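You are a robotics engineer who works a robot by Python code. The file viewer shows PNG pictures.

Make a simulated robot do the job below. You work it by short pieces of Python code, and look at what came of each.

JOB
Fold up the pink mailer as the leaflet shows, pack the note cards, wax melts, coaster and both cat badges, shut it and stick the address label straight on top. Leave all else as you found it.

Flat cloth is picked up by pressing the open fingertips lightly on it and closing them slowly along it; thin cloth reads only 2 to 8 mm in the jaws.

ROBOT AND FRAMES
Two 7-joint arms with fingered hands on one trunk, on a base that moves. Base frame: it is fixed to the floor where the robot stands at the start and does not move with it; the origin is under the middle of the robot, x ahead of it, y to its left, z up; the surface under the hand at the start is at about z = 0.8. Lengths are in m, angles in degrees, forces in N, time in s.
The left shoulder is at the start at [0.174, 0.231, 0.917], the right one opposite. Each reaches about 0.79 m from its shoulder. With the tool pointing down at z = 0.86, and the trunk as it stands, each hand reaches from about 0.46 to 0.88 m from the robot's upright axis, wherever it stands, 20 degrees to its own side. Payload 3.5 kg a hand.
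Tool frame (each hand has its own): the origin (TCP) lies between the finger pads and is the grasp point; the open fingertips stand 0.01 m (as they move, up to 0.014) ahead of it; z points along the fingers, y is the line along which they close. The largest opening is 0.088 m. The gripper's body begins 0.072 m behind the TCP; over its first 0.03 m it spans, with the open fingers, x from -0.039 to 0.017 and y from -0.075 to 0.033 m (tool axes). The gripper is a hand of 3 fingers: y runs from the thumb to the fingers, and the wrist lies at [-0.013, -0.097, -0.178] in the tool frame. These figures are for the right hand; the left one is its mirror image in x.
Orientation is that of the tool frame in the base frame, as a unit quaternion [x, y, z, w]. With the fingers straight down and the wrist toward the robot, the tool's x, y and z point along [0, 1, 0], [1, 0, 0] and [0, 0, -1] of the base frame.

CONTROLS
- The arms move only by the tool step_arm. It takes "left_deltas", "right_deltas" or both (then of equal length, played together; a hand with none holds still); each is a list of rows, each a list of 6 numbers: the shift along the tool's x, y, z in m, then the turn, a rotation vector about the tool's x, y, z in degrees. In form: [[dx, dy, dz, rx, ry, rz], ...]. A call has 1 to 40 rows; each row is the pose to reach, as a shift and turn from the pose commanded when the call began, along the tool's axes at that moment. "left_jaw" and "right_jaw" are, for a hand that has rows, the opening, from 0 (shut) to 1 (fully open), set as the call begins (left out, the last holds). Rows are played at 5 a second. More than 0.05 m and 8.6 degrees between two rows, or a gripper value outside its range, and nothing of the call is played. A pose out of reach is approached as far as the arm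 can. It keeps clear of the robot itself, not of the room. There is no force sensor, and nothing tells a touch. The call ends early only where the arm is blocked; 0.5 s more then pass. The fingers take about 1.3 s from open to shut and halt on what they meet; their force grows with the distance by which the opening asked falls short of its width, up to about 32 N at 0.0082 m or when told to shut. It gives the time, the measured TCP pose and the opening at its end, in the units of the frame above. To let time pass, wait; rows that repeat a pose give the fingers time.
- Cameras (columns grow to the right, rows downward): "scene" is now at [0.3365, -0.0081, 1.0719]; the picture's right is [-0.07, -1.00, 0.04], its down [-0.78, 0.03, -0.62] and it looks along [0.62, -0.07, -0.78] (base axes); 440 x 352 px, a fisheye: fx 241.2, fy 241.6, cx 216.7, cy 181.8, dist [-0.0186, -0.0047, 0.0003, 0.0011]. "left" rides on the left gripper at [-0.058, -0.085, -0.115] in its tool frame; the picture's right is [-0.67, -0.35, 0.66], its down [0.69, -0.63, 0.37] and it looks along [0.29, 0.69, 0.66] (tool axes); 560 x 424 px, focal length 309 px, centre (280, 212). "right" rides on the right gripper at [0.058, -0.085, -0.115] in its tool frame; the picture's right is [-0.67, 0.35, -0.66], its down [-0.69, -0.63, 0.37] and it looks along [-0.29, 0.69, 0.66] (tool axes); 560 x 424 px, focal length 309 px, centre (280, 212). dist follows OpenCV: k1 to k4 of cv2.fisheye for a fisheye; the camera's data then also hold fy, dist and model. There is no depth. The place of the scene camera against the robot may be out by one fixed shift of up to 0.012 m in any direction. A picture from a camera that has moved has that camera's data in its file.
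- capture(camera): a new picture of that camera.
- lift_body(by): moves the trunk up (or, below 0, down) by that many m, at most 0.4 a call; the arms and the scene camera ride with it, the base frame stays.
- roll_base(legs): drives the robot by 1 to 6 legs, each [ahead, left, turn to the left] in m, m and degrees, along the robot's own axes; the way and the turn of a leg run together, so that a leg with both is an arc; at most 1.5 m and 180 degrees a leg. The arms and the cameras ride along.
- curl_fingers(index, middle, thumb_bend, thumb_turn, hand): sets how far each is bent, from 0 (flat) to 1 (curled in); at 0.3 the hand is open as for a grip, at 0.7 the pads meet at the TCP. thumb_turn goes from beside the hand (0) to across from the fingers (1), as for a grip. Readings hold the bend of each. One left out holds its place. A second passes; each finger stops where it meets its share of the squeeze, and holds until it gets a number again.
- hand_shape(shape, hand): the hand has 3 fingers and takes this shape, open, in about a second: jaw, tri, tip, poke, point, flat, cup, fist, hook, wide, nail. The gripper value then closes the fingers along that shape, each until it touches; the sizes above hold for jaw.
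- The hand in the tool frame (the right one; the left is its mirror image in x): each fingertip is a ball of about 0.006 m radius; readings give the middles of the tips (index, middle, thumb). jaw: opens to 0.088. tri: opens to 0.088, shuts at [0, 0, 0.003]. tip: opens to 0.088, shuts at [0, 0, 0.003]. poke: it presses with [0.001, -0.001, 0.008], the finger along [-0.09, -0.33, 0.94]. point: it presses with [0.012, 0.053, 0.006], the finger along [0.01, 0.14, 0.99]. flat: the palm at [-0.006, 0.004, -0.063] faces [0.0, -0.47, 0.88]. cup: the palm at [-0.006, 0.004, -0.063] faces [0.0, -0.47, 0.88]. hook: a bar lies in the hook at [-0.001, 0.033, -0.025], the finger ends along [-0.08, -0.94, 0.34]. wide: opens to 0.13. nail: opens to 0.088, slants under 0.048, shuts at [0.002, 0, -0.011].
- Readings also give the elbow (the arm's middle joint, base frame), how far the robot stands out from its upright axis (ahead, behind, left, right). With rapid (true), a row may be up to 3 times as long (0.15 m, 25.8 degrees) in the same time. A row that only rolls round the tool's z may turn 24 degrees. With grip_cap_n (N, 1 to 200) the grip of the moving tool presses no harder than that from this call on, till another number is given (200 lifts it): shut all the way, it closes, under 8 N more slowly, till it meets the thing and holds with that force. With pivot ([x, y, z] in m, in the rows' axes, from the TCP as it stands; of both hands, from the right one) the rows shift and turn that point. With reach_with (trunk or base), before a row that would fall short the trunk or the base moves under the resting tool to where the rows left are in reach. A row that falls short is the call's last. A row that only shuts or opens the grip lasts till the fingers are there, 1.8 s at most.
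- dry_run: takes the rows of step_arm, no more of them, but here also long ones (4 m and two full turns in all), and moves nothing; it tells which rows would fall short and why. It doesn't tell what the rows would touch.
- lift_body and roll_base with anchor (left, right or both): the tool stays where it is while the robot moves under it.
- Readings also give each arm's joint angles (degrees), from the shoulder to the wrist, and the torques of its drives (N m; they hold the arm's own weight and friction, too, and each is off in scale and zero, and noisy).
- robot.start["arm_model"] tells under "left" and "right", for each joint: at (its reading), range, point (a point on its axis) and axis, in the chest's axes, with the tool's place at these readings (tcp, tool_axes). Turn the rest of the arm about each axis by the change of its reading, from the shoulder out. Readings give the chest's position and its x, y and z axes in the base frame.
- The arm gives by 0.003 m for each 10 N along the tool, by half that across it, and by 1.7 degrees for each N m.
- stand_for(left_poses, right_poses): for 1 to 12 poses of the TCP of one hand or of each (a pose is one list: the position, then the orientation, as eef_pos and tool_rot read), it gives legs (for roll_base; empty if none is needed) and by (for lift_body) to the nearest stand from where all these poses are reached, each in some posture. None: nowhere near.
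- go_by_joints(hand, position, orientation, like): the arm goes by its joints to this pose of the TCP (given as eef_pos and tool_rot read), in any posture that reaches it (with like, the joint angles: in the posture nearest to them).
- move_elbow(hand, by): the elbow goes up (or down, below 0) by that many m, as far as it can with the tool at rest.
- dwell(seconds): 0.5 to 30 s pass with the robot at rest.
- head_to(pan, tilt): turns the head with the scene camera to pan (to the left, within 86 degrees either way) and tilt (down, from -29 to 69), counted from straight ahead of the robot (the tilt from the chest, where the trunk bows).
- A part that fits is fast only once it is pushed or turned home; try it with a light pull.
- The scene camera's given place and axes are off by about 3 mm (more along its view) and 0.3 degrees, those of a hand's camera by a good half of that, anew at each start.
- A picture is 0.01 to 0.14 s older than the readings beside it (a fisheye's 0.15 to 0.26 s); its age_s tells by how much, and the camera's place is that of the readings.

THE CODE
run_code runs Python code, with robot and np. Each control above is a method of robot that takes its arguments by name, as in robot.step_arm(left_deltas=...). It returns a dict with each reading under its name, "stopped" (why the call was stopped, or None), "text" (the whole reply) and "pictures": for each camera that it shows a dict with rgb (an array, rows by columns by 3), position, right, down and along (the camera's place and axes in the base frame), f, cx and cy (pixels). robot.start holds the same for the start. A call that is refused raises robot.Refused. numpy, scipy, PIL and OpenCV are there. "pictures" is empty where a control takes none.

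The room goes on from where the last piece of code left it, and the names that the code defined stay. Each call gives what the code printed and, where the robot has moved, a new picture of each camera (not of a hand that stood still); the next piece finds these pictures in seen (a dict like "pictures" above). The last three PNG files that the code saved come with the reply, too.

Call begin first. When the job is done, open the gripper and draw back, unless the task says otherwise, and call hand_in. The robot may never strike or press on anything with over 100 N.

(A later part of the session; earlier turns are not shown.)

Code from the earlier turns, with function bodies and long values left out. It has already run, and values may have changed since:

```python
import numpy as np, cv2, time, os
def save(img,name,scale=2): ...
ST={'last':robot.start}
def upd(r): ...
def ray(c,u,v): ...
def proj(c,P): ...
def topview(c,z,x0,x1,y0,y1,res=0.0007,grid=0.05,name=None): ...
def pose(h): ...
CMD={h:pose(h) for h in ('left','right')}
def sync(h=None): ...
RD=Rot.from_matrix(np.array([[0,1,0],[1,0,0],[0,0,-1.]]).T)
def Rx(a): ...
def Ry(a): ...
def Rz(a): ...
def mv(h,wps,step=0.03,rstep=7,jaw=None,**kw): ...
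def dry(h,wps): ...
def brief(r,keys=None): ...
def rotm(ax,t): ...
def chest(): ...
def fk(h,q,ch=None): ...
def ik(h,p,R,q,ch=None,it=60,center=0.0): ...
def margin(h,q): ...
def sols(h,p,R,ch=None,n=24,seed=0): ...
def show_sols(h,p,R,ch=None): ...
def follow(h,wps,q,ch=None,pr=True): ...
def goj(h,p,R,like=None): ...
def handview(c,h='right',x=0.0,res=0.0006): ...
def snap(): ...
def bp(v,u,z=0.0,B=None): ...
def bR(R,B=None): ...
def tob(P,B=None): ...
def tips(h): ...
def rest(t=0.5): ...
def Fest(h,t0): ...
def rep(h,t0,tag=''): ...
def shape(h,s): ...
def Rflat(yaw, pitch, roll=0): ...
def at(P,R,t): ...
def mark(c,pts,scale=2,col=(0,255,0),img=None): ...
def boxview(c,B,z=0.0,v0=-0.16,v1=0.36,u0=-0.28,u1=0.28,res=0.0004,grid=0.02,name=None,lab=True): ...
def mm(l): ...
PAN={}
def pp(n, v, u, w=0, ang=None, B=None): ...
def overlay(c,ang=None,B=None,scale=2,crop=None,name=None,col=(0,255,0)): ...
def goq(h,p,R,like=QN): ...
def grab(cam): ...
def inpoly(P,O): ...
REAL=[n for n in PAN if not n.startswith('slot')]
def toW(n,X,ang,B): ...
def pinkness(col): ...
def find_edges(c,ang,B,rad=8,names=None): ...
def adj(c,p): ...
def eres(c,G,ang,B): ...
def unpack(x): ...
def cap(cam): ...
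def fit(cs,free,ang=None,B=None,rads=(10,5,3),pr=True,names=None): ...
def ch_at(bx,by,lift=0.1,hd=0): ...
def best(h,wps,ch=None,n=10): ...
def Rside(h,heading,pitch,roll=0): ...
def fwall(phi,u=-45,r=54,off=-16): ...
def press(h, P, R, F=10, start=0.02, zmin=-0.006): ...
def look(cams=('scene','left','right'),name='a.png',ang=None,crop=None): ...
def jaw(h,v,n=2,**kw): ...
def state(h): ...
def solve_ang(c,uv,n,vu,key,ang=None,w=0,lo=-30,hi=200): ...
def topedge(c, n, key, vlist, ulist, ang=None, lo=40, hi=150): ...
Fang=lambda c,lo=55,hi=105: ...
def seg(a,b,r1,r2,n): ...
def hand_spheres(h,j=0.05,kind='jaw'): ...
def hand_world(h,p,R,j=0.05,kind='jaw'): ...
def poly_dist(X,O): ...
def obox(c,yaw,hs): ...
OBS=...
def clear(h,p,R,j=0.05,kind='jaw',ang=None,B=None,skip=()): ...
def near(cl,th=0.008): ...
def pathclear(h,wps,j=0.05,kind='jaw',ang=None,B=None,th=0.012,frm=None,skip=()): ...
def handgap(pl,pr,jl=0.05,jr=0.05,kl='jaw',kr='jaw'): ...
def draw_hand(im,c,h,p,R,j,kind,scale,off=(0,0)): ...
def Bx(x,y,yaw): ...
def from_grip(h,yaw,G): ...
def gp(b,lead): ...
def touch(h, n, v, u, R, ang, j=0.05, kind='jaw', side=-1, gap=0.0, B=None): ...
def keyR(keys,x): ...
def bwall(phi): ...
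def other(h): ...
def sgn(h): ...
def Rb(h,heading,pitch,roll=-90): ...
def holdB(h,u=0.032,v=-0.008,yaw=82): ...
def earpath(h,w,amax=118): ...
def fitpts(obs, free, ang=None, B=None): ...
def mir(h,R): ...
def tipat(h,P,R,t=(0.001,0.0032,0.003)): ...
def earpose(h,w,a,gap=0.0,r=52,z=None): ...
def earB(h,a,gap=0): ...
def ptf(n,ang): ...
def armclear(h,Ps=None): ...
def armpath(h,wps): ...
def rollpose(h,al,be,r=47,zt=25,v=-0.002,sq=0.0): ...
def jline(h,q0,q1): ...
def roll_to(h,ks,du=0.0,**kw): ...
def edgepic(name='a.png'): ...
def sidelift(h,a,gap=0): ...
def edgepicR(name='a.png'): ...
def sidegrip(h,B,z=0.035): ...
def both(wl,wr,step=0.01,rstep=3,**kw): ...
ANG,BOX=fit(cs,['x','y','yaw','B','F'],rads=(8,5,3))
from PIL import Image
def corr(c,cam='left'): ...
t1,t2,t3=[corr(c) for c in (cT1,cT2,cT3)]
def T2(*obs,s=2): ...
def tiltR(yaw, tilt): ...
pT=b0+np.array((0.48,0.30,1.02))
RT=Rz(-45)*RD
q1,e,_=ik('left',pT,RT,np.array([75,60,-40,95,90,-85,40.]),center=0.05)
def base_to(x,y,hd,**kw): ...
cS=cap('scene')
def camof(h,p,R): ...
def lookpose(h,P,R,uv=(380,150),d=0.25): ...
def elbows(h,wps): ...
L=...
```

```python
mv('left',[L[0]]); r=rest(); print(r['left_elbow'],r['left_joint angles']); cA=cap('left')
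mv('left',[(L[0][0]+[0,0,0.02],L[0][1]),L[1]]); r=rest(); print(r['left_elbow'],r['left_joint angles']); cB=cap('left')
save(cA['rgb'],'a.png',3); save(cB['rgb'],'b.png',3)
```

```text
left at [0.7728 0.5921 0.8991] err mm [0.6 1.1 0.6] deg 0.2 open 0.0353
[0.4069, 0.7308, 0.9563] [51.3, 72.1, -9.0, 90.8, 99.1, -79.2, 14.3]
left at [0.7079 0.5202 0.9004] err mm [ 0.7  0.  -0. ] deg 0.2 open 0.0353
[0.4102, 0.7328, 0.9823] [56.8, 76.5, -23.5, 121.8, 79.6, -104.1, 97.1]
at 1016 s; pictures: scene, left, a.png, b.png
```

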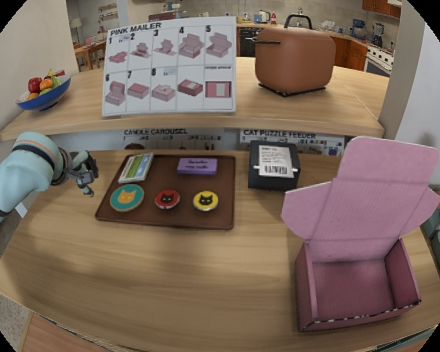

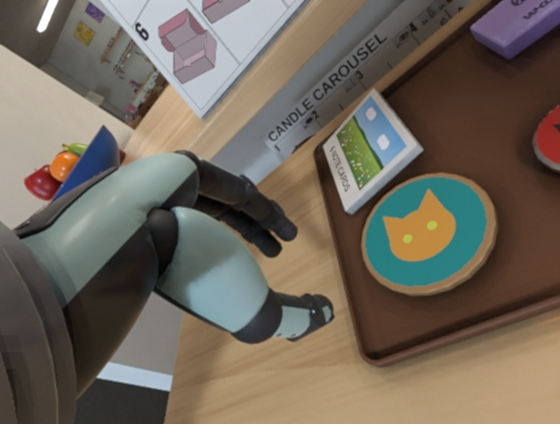

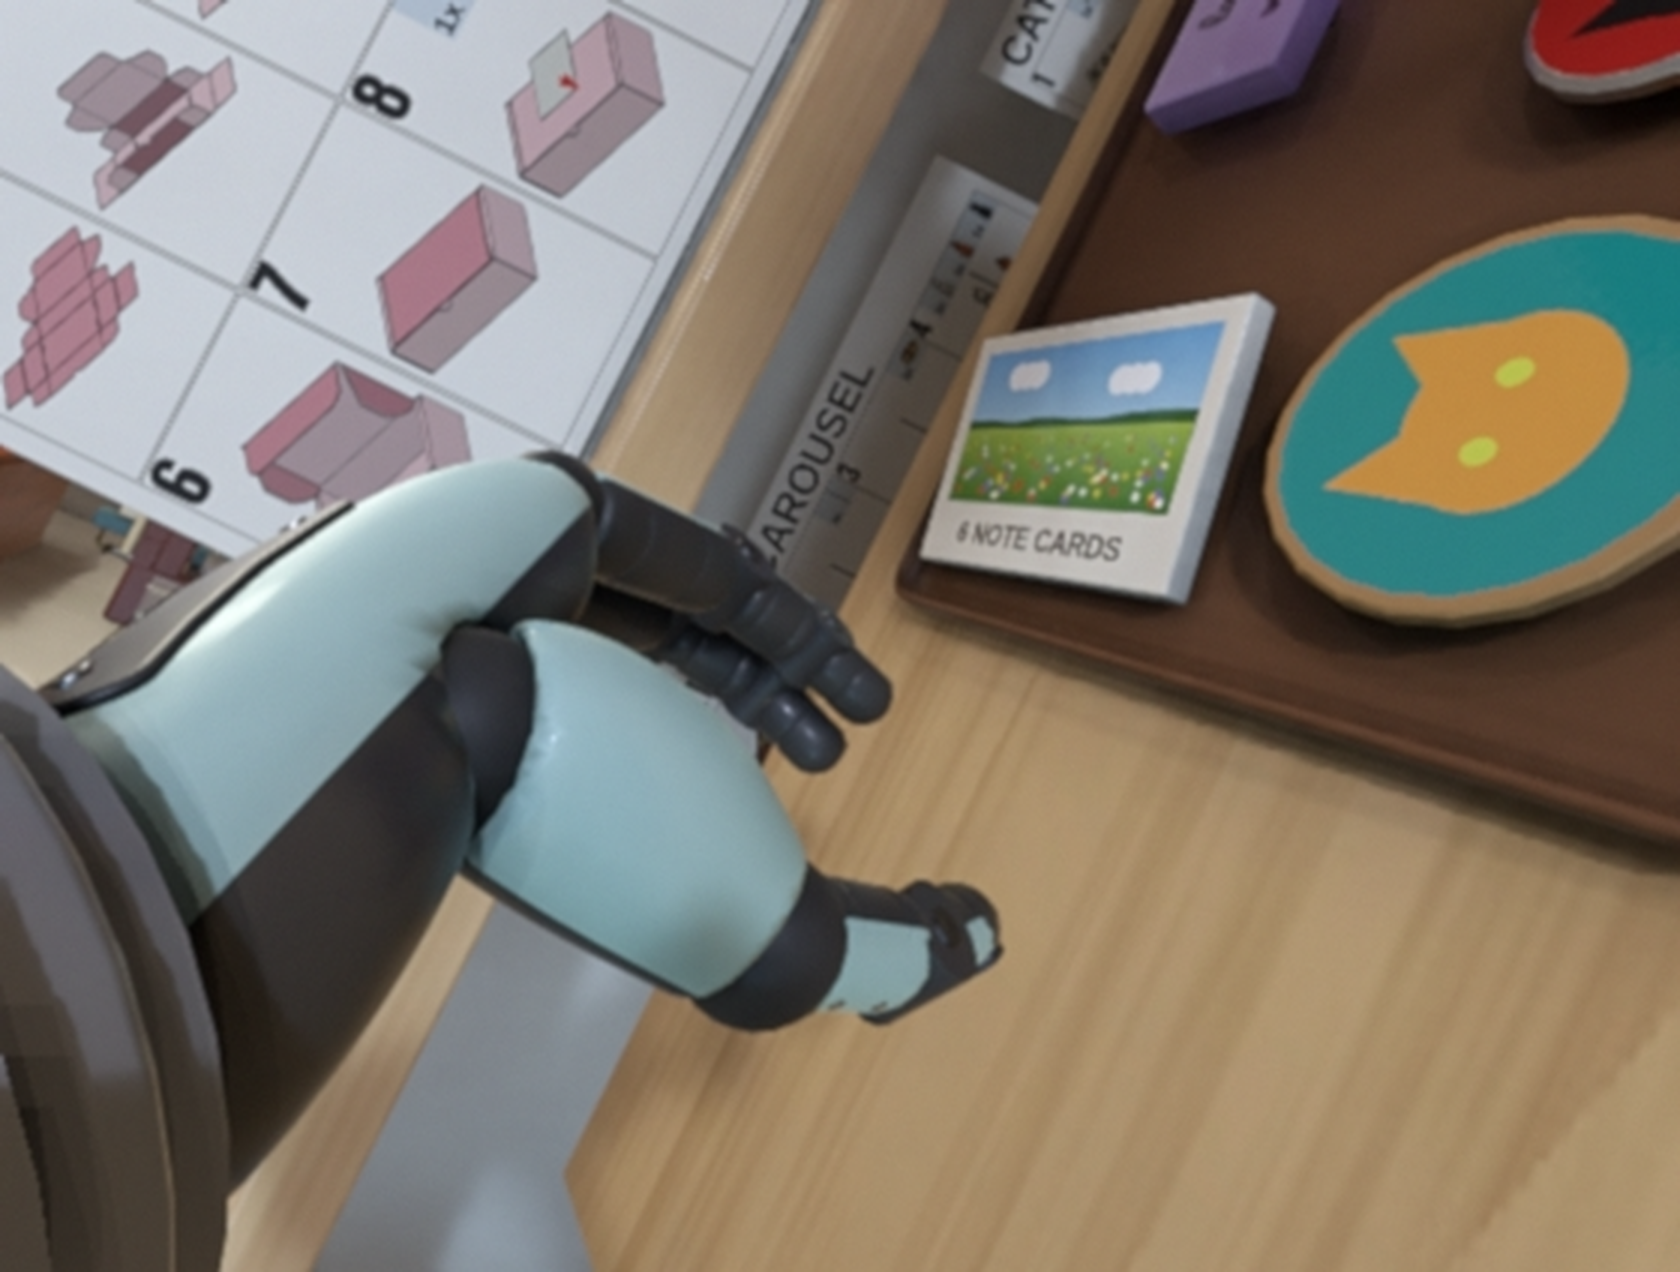

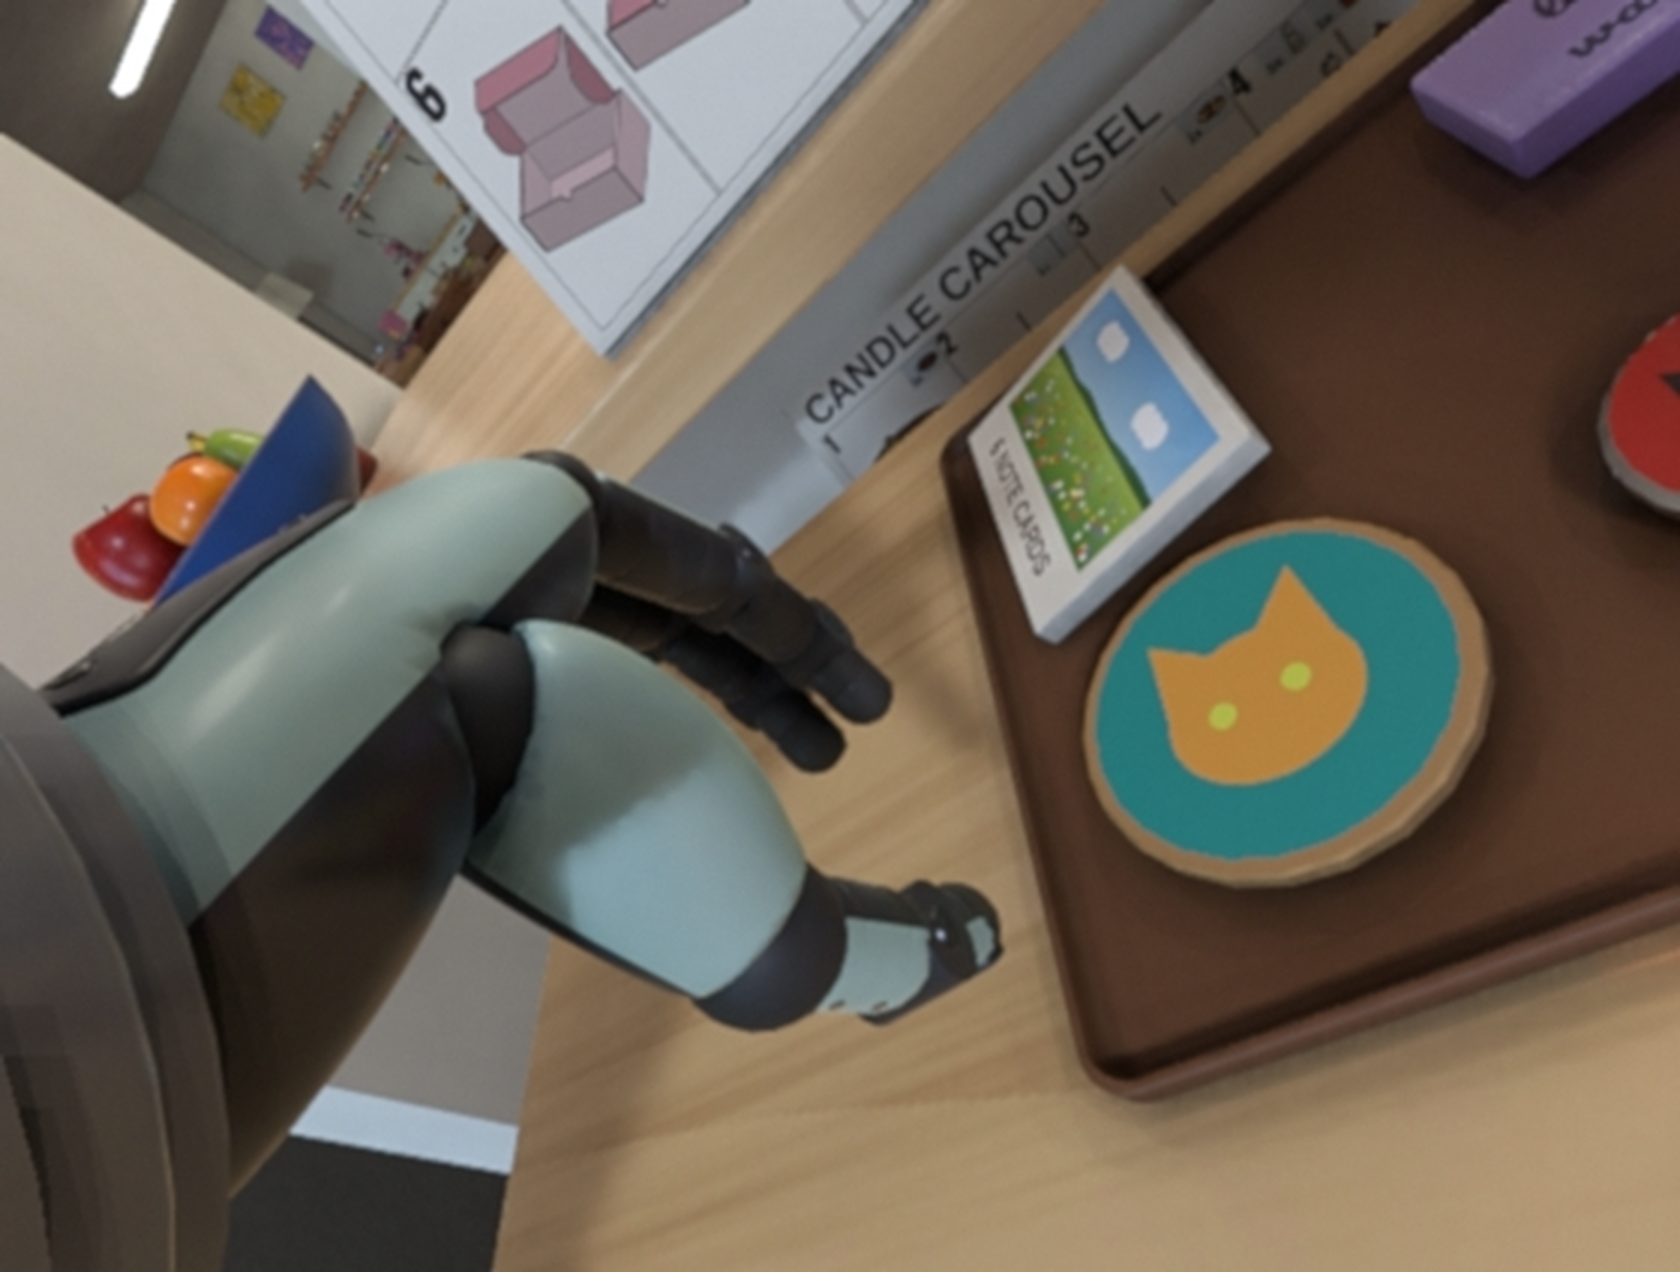

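```python
def T3(*o): return T2(*o,s=3)
K={}
K['far_right']=T3((cA,987,340),(cB,1117,267))
K['near_right']=T3((cA,1255,292),(cB,1252,429))
K['near_right_bot']=T3((cA,1275,309),(cB,1270,449))
K['near_left']=T3((cA,1168,596),(cB,1035,631))
K['near_left_bot']=T3((cA,1186,603),(cB,1056,643))
K['far_left']=T3((cA,920,555),(cB,968,434))
K['pic_fr']=T3((cA,988,354),(cB,1109,289)); K['pic_nr']=T3((cA,1226,321),(cB,1220,435)); K['pic_nl']=T3((cA,1169,514),(cB,1080,571)); K['pic_fl']=T3((cA,950,500),(cB,1008,405))
K['eyeL']=T3((cA,1477,452),(cB,1223,716)); K['eyeR']=T3((cA,1514,372),(cB,1295,677))
K['earL']=T3((cA,1324,487),(cB,1147,648)); K['earR']=T3((cA,1392,339),(cB,1286,565))
K['wax_bl_top']=T3((cA,1144,107),(cB,1411,85)); K['wax_bl_bot']=T3((cA,1166,134),(cB,1424,116)); K['wax_fl_bot']=T3((cA,1290,99),(cB,1524,180)); K['wax_fl_top']=T3((cA,1277,58),(cB,1518,141))
K['trayBL']=T3((cA,898,590),(cB,943,452))
for k,v in K.items(): print(k,v)
a,b,c_,d=[K[k][0] for k in ('far_right','near_right','near_left','far_left')]
print(np.linalg.norm(a-b),np.linalg.norm(c_-d),np.linalg.norm(b-c_),np.linalg.norm(a-d))
im=np.hstack([topview(cA,0.8195,0.68,0.82,0.41,0.55,res=0.0002,grid=0.01),topview(cB,0.8195,0.68,0.82,0.41,0.55,res=0.0002,grid=0.01)]); Image.fromarray(im).save('a.png')
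```

```text
far_right (array([0.9159, 0.4401, 0.8273]), [[0.5, 0.3], [-0.3, -0.5]])
near_right (array([0.8102, 0.4411, 0.8262]), [[0.6, 0.3], [-0.3, -0.6]])
near_right_bot (array([0.8094, 0.4408, 0.8178]), [[0.7, 0.4], [-0.4, -0.7]])
near_left (array([0.811 , 0.5206, 0.8128]), [[0.0, 0.0], [-0.0, -0.0]])
near_left_bot (array([0.8111, 0.5191, 0.8045]), [[0.8, 0.5], [-0.3, -0.6]])
far_left (array([0.9231, 0.5169, 0.812 ]), [[0.1, 0.1], [-0.1, -0.1]])
pic_fr (array([0.9114, 0.4462, 0.8265]), [[1.1, 0.7], [-0.7, -1.1]])
pic_nr (array([0.8167, 0.4478, 0.8253]), [[0.4, 0.2], [-0.2, -0.4]])
pic_nl (array([0.8173, 0.4995, 0.8163]), [[0.7, 0.4], [-0.3, -0.6]])
pic_fl (array([0.9134, 0.4969, 0.8161]), [[0.3, 0.2], [-0.2, -0.3]])
eyeL (array([0.7478, 0.4841, 0.8171]), [[1.4, 0.6], [-0.5, -1.1]])
eyeR (array([0.7464, 0.4664, 0.8175]), [[1.6, 0.6], [-0.6, -1.2]])
earL (array([0.7768, 0.4922, 0.8177]), [[0.7, 0.4], [-0.3, -0.6]])
earR (array([0.7749, 0.4543, 0.817 ]), [[1.2, 0.5], [-0.5, -1.0]])
wax_bl_top (array([0.8869, 0.355 , 0.8254]), [[1.3, 0.7], [-0.9, -1.5]])
wax_bl_bot (array([0.8875, 0.3552, 0.8131]), [[0.4, 0.3], [-0.3, -0.5]])
wax_fl_bot (array([0.8421, 0.3574, 0.81  ]), [[0.8, 0.4], [-0.5, -0.9]])
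wax_fl_top (array([0.838 , 0.3571, 0.8245]), [[1.1, 0.6], [-0.7, -1.3]])
trayBL (array([0.9304, 0.5305, 0.8093]), [[0.4, 0.3], [-0.2, -0.3]])
0.10571045359849707 0.1121638979351199 0.08062536821621341 0.07863949389460746
at 1016 s; pictures: a.png
```

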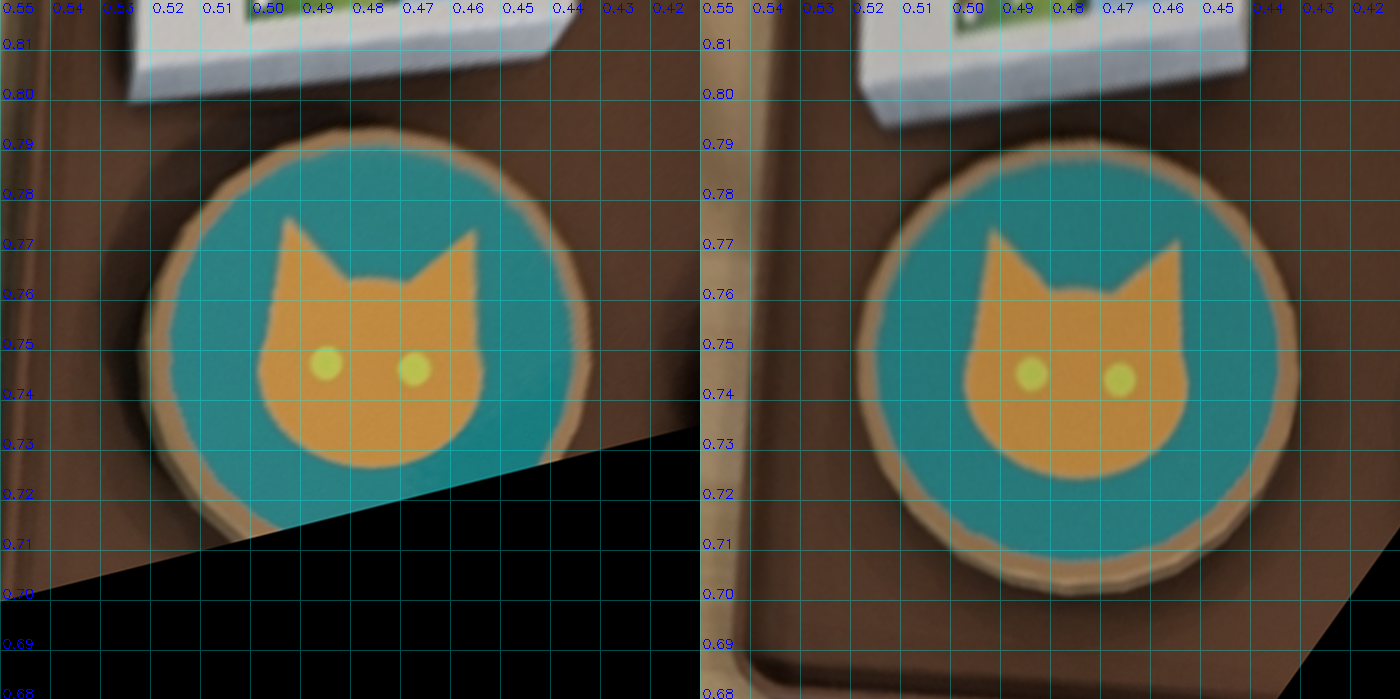

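```python
im=np.hstack([topview(c,0.810,0.78,0.95,0.47,0.56,res=0.0002,grid=0.01) for c in (cA,cB,t1)]); 
im=np.clip(im.astype(float)*1.5,0,255).astype(np.uint8); Image.fromarray(im).save('a.png')
save(np.clip(cA['rgb'][150:260,280:450].astype(float)*1.6,0,255).astype(np.uint8),'b.png',8)
```

```text
at 1016 s; pictures: a.png, b.png
```

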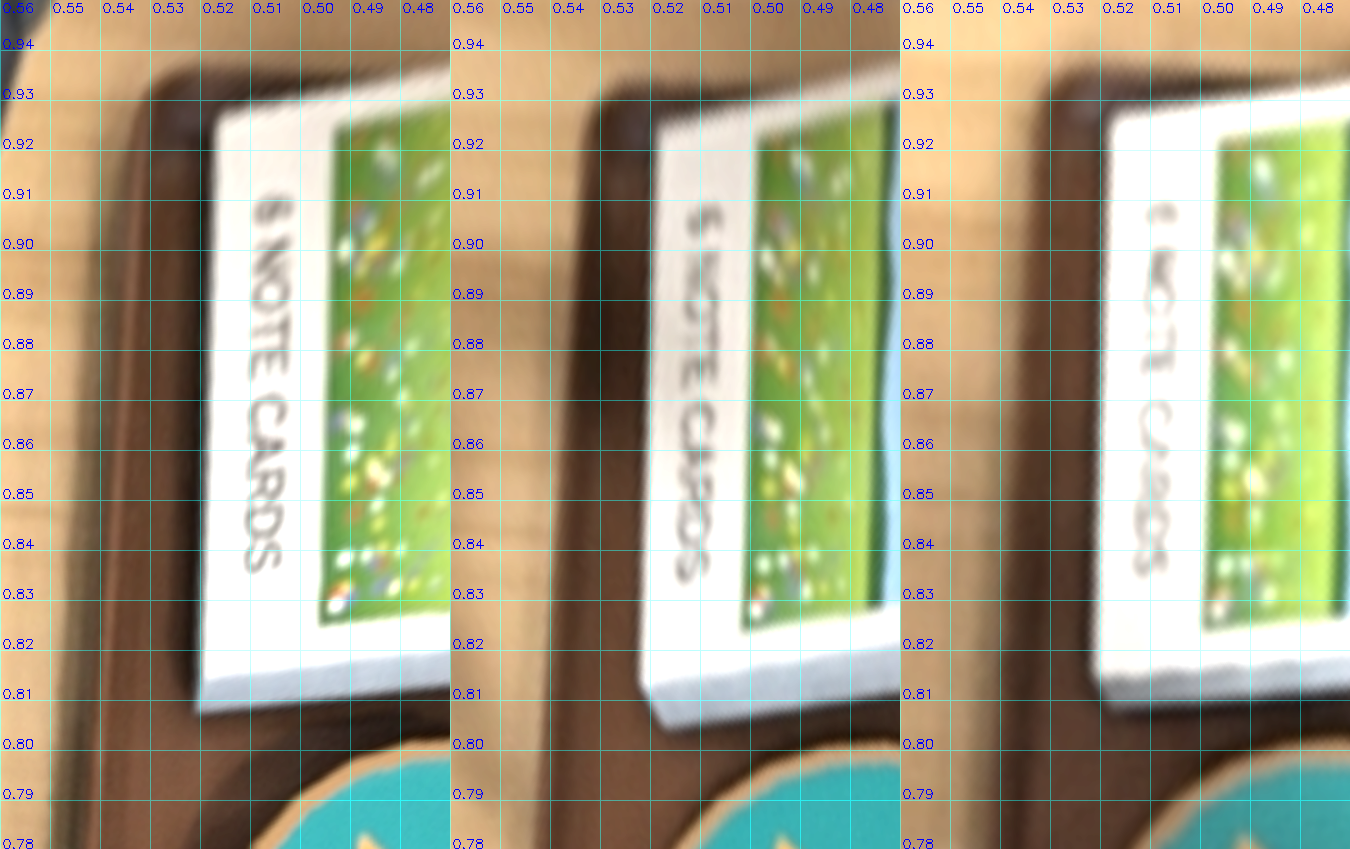

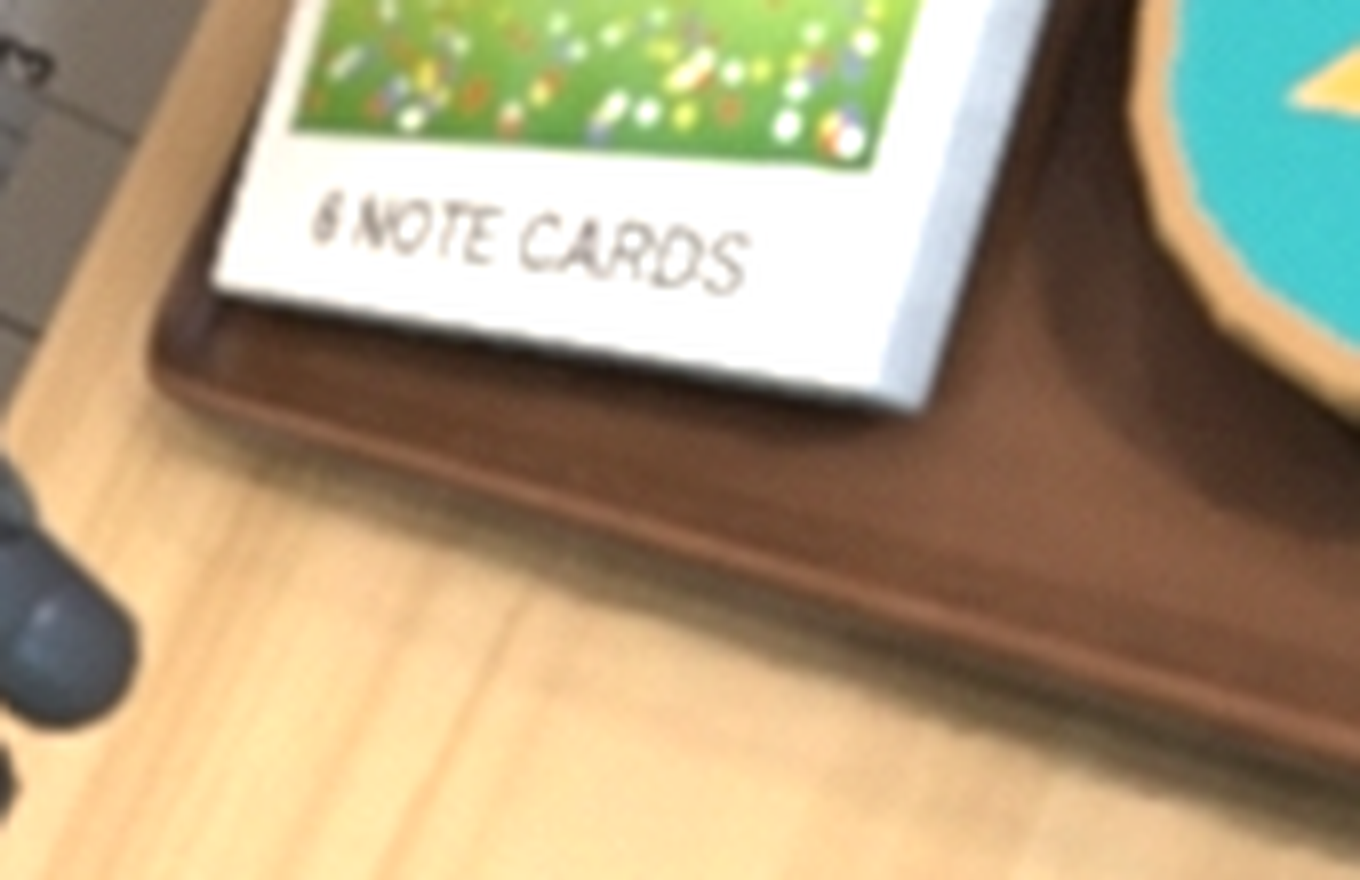

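```python
mv('left',[(CMD['left'][0]+[0,0,0.03],CMD['left'][1])])
shape('left','wide')
WT={}; ims=[]
for v in (1.0,0.92,0.83,0.75,0.67,0.55):
    r=jaw('left',v,n=5,grip_cap_n=10); WT[v]=np.array(r['left_fingertips']); print(v,r['left_opening'],r['left_fingertips'],r['left_bend'])
    if v in (1.0,0.83,0.67): ims.append(handview(cap('left'),'left'))
Image.fromarray(np.hstack(ims)).resize((1800,575)).save('a.png')
```

```text
left at [0.707  0.5201 0.929 ] err mm [-0.2 -0.1 -1.4] deg 0.1 open 0.0353
left wide [0.13, 0.15, 0.0, 1.0] [[-0.0052, 0.0699, -0.0114], [0.0092, 0.0706, -0.0113], [0.0001, -0.0706, -0.0128]]
1.0 0.1292 [[-0.0052, 0.0699, -0.0114], [0.0092, 0.0706, -0.0113], [0.0001, -0.0706, -0.0128]] [0.13, 0.15, 0.0, 1.0]
0.92 0.121 [[-0.0048, 0.0655, -0.0083], [0.0092, 0.0661, -0.0066], [0.0005, -0.0657, -0.0103]] [0.18, 0.19, 0.0, 1.0]
0.83 0.107 [[-0.005, 0.0597, -0.0029], [0.009, 0.06, -0.0014], [0.0, -0.061, -0.0043]] [0.23, 0.23, 0.0, 1.0]
0.75 0.0966 [[-0.0049, 0.0546, 0.0], [0.0097, 0.0557, 0.0009], [0.0004, -0.0539, -0.0012]] [0.28, 0.27, 0.17, 0.97]
0.67 0.0878 [[-0.0056, 0.0493, 0.0014], [0.0093, 0.0498, 0.0037], [-0.0003, -0.0502, 0.0012]] [0.3, 0.3, 0.33, 0.99]
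0.55 0.0715 [[-0.0052, 0.0418, 0.0037], [0.0092, 0.0427, 0.0028], [0.0001, -0.0424, 0.0036]] [0.38, 0.38, 0.37, 0.98]
at 1032 s; pictures: scene, left, a.png
```

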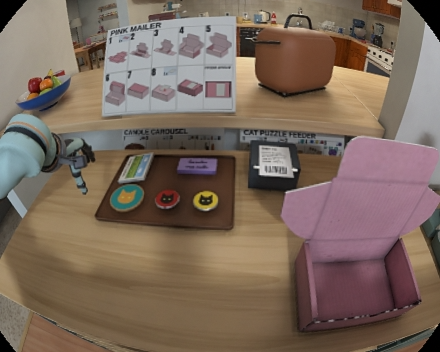

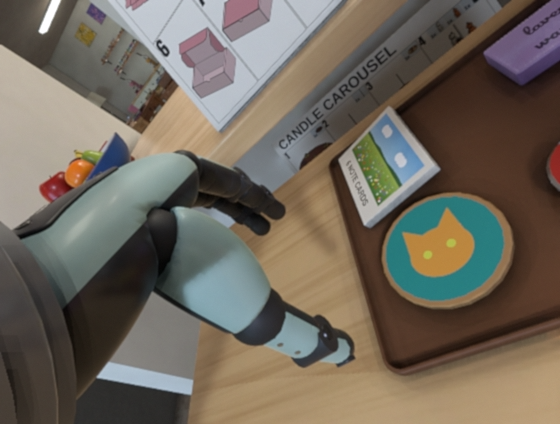

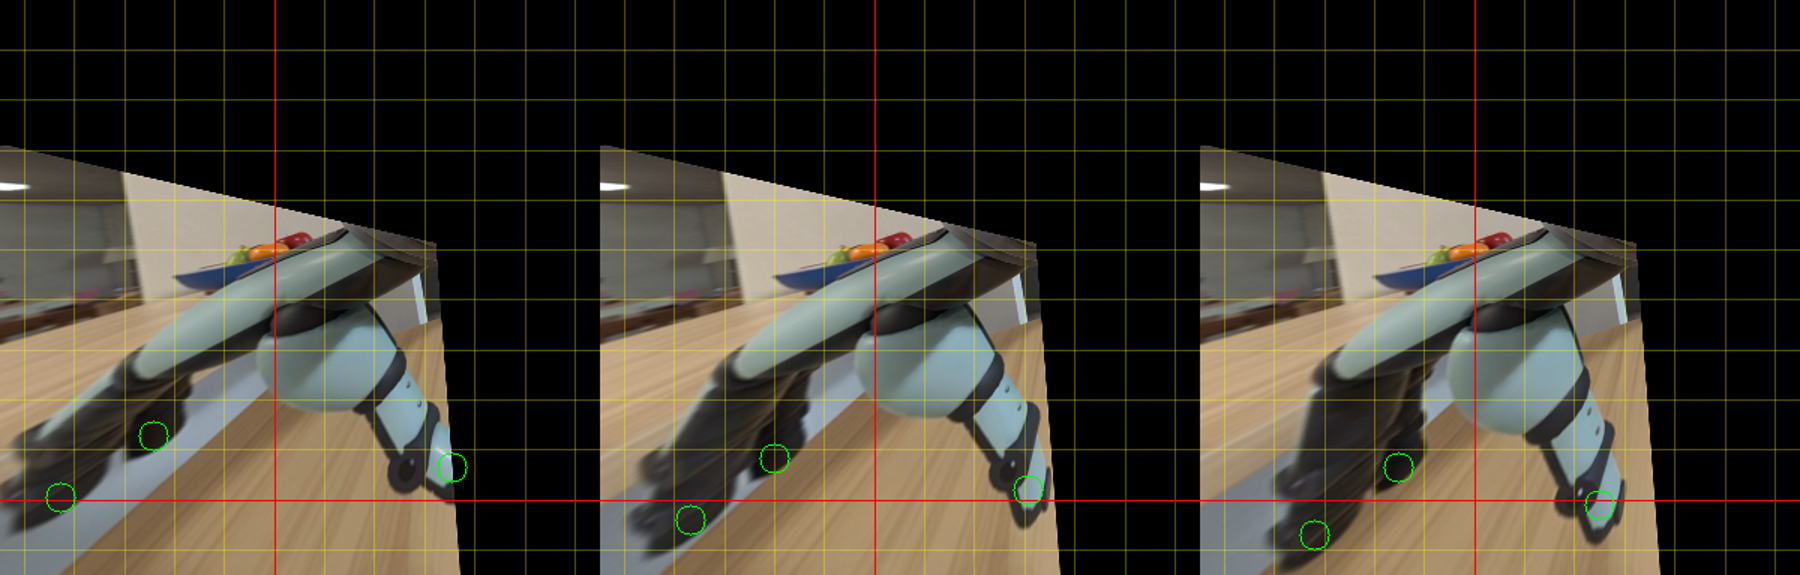

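```python
shape('left','jaw')
Rc=Rx(-8.6)*Ry(-10)*Rz(-91.2)*RD
thumb_open=np.array([0,-0.0502,0.0012])
Pth=np.array([0.85,0.5275,0.8098])
pc=Pth-Rc.apply(thumb_open); print(pc, pc+Rc.apply([[-0.005,0.049,0.002],[0.009,0.05,0.003]]))
Rpl=bR(Ry(-10)*Rz(-90)*RD); ppl=bp(0.006-0.015,0.036,0.009)
bx,by,bh=ST['last']['robot x, y, heading']
for lift in (0.06,0.04,0.02,0.0):
    ch=ch_at(bx,by,lift,bh)
    for nm,p,R in (('pick',pc,Rc),('above',pc+[0,0,0.08],Rc),('place',ppl,Rpl),('above place',ppl+[0,0,0.11],Rpl)):
        s=[o for o in sols('left',p,R,ch,n=12) if o[0][5]<0]; print(lift,nm,[(np.round(q).astype(int).tolist(),round(m),np.round(e,2).tolist()) for q,m,e in s[:2]])
print(near(clear('left',pc,Rc,1.0),0.05)); print(near(clear('left',ppl,Rpl,1.0),0.03))
print(ST['last']['trunk travel left (down, up)'],ST['last']['chest position'])
```

```text
left jaw [0.32, 0.3, 0.35, 0.97] [[-0.0048, 0.0494, 0.0024], [0.0093, 0.0498, 0.0031], [0.0, -0.0499, 0.0003]]
[0.8488 0.478  0.8183] [[0.8432 0.4292 0.8226]
 [0.8571 0.4282 0.8242]]
0.06 pick [([109, 22, 107, 36, 1, -131, -72], 33, [0.57, 0.48, 0.99]), ([86, 40, -1, 35, 113, -119, -48], 33, [0.55, 0.57, 0.93])]
0.06 above [([118, 27, 112, 32, -5, -135, -64], 29, [0.57, 0.49, 1.04]), ([96, 43, -5, 31, 120, -126, -40], 29, [0.56, 0.56, 0.98])]
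0.06 place [([100, 17, -64, 105, 85, -81, 38], 39, [0.56, 0.41, 0.93]), ([140, 22, -103, 106, 87, -30, 42], 30, [0.52, 0.38, 1.13])]
0.06 above place [([118, 22, -62, 102, 103, -80, 39], 42, [0.56, 0.41, 1.04])]
0.04 pick [([87, 44, -4, 43, 120, -121, -41], 41, [0.56, 0.58, 0.9]), ([118, 21, 115, 43, -7, -134, -74], 30, [0.58, 0.46, 0.99])]
0.04 above [([98, 47, -8, 37, 126, -128, -34], 35, [0.57, 0.57, 0.96]), ([126, 26, 117, 38, -12, -137, -65], 27, [0.57, 0.47, 1.04])]
0.04 place [([117, 23, -74, 107, 90, -68, 42], 37, [0.57, 0.41, 0.99])]
0.04 above place [([121, 21, -57, 102, 107, -86, 41], 42, [0.57, 0.4, 1.02])]
0.02 pick [([89, 47, -6, 48, 126, -123, -35], 38, [0.56, 0.59, 0.88]), ([125, 22, 119, 49, -13, -136, -75], 28, [0.59, 0.45, 0.99])]
0.02 above [([101, 50, -10, 41, 132, -130, -28], 32, [0.57, 0.58, 0.94]), ([133, 27, 121, 42, -17, -139, -65], 25, [0.58, 0.47, 1.03])]
0.02 place [([119, 22, -69, 108, 93, -75, 44], 36, [0.58, 0.4, 0.96])]
0.02 above place [([124, 20, -53, 101, 110, -92, 44], 43, [0.58, 0.39, 1.0])]
0.0 pick [([91, 50, -8, 52, 130, -125, -30], 34, [0.57, 0.6, 0.86]), ([133, 22, 121, 53, -19, -137, -76], 26, [0.59, 0.44, 0.99])]
0.0 above [([105, 52, -12, 43, 136, -133, -24], 28, [0.58, 0.59, 0.92]), ([140, 28, 123, 44, -22, -140, -64], 24, [0.58, 0.46, 1.03])]
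0.0 place [([121, 22, -64, 109, 97, -81, 46], 35, [0.59, 0.4, 0.94])]
0.0 above place [([128, 19, -49, 100, 113, -98, 47], 42, [0.58, 0.38, 0.98])]
thumbtip/tray:-26 indextip/tray:-21 middletip/tray:-19 thumb/tray:-16 index/tray:-7 middle/tray:-5 thumbtip/table:3 indextip/table:15 middletip/table:18 thumb/table:21 index/table:29 middle/table:32 palm/tray:46
indextip/base:-1 thumbtip/base:1 middletip/base:2 indextip/table:2 thumbtip/table:4 middletip/table:4 thumbtip/IL:8 index/base:12 thumbtip/eFL:13 thumb/IL:13 thumbtip/SL:15 middle/base:15 index/table:15 thumbtip/eBL:17 thumb/eFL:18 middle/table:18 thumb/base:19 thumb/SL:20 thumb/table:21 thumb/eBL:23 flange/sL:26 flange/IL:26 thumb/sL:27 flange/SL:28
[-0.115, 0.34] [0.1749, 0.2482, 1.026]
at 1033 s; pictures: scene, left
```

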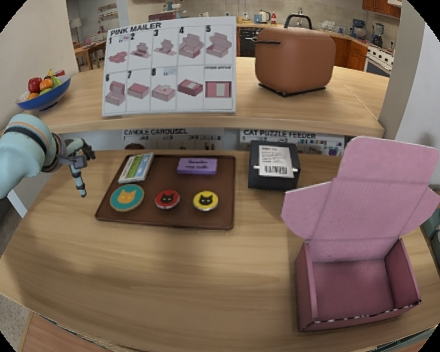

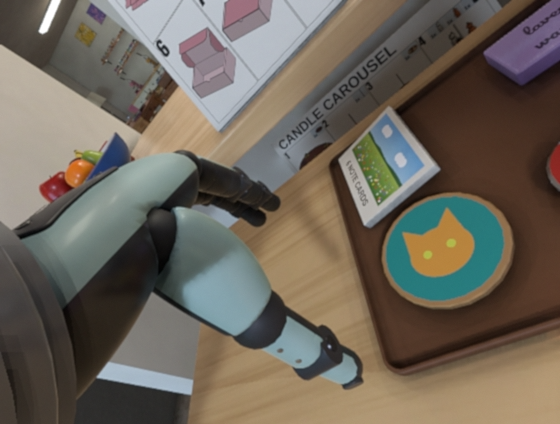

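```python
def armbox(h,q,ang=None,B=None,ch=None):
    ang=ANG if ang is None else ang; B=B or BOX
    Ps=fk(h,q,ch)[2]; C=np.vstack([np.linspace(Ps[1],Ps[3],6),np.linspace(Ps[3],Ps[4],3),np.linspace(Ps[4],Ps[5],8)]); Cb=(C-B['o'])@Rz(B['yaw']).as_matrix(); out={}
    for n in REAL:
        Rn,t=ptf(n,ang); out[n]=(poly_dist((Cb-t)@Rn,PAN[n][3])-0.05).min()
    k=min(out,key=out.get); return k,round(out[k]*1000)
def elbows(h,wps,ang=None):
    Q,mg,me=follow(h,[CMD[h]]+list(wps),ST['last'][h+'_joint angles'],pr=False)
    E=np.array([fk(h,q)[2][3] for q in Q]); print(h,'elbow zmin %.3f end'%E[:,2].min(),np.round(E[-1],2),'margin %.0f err %.3f'%(mg,me),np.round(Q[-1]),min((armclear(h,fk(h,q)[2]) for q in Q),key=lambda t:t[1]),min((armbox(h,q,ang) for q in Q),key=lambda t:t[1]))
mv('left',[(np.array([0.74,0.52,0.97]),Ry(-10)*Rz(-45)*RD)])
upd(robot.lift_body(by=-0.035)); r=rest(); sync(); print(r['chest position'],r['left_eef_pos'],r['right_eef_pos'],r['left_elbow'],r['left_joint angles'],r['stands out'])
w=[(pc+[-0.03,0.01,0.08],Rc),(pc+[0,0,0.045],Rc)]
pathclear('left',w,j=1.0,th=0.04); elbows('left',w); print(dry('left',w+[(pc,Rc)]))
```

```text
left at [0.7385 0.5212 0.97  ] err mm [-1.5  1.2  0. ] deg 0.3 open 0.0798
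[0.1928, 0.2469, 0.9836] [0.7408, 0.52, 0.9349] [0.4427, -0.1915, 0.9841] [0.4237, 0.7363, 0.9896] [68.6, 84.8, -20.5, 100.7, 117.0, -81.4, 14.3] [0.664, 0.254, 0.574, 0.565]
left n=17 thumbtip/tray:11@16 indextip/tray:24@16 middletip/tray:26@16 thumb/tray:29@16 index/tray:38@16
left elbow zmin 0.926 end [0.55 0.57 0.96] margin 31 err 0.000 [  92.   44.   -8.   33.  121. -121.  -44.] ('table', 75) ('wL', 352)
every row is in reach
left fingertips at the last pose, as now bent (base frame): [[0.843, 0.429, 0.824], [0.857, 0.428, 0.825], [0.85, 0.527, 0.811]]
at 1040 s; pictures: scene, right, left
```

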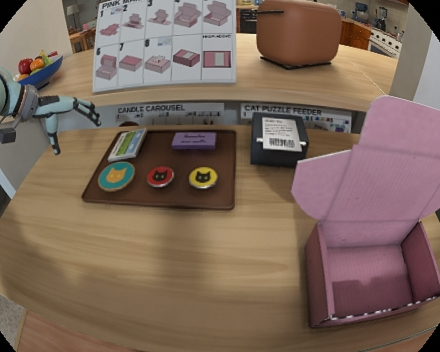

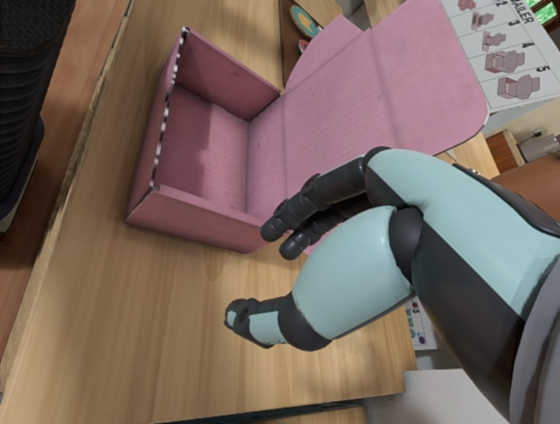

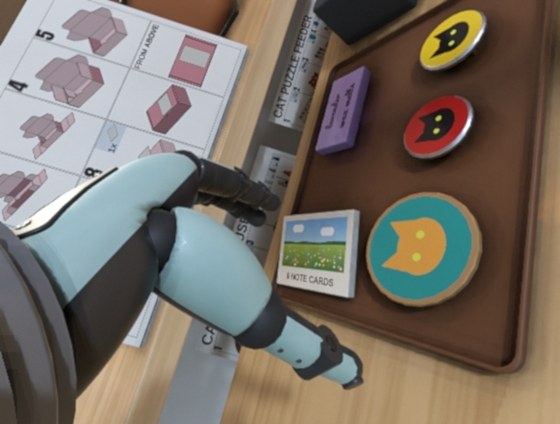

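```python
cC=cap('left')
mv('left',w,step=0.02,rstep=5,jaw=1.0,grip_cap_n=8); r=rest(); print(r['left_elbow'],r['left_joint angles'],r['left_fingertips'],r['left_opening']); cD=cap('left')
def wire(c,segs,scale=3,col=(0,255,0),im=None):
    im=cv2.resize(c['rgb'],None,fx=scale,fy=scale,interpolation=cv2.INTER_CUBIC) if im is None else im
    for poly in segs:
        pts=np.vstack([np.linspace(poly[i],poly[i+1],6) for i in range(len(poly)-1)]); uv=(proj(c,pts)+.5)*scale-.5
        cv2.polylines(im,[np.round(uv*8).astype(np.int32)],False,col,1,cv2.LINE_AA,3)
    return im
CT=[K[k][0] for k in ('far_right','near_right','near_left','far_left','far_right')]
im=wire(cD,[CT,[K['near_right_bot'][0],K['near_left_bot'][0]]]); Image.fromarray(im).save('a.png'); print(tips('left'))
save(cC['rgb'],'b.png',3)
```

```text
left at [0.8519 0.4758 0.8642] err mm [ 3.1 -2.2  0.9] deg 0.4 open 0.0798
[0.5488, 0.5888, 0.9623] [92.6, 49.4, -25.8, 36.9, 134.2, -112.7, -46.9] [[-0.0048, 0.0494, 0.0024], [0.0093, 0.0498, 0.0031], [0.0, -0.0499, 0.0003]] 0.0798
[[0.8465 0.4268 0.868 ]
 [0.8604 0.4263 0.8699]
 [0.8531 0.5253 0.8566]]
at 1046 s; pictures: scene, left, a.png, b.png
```

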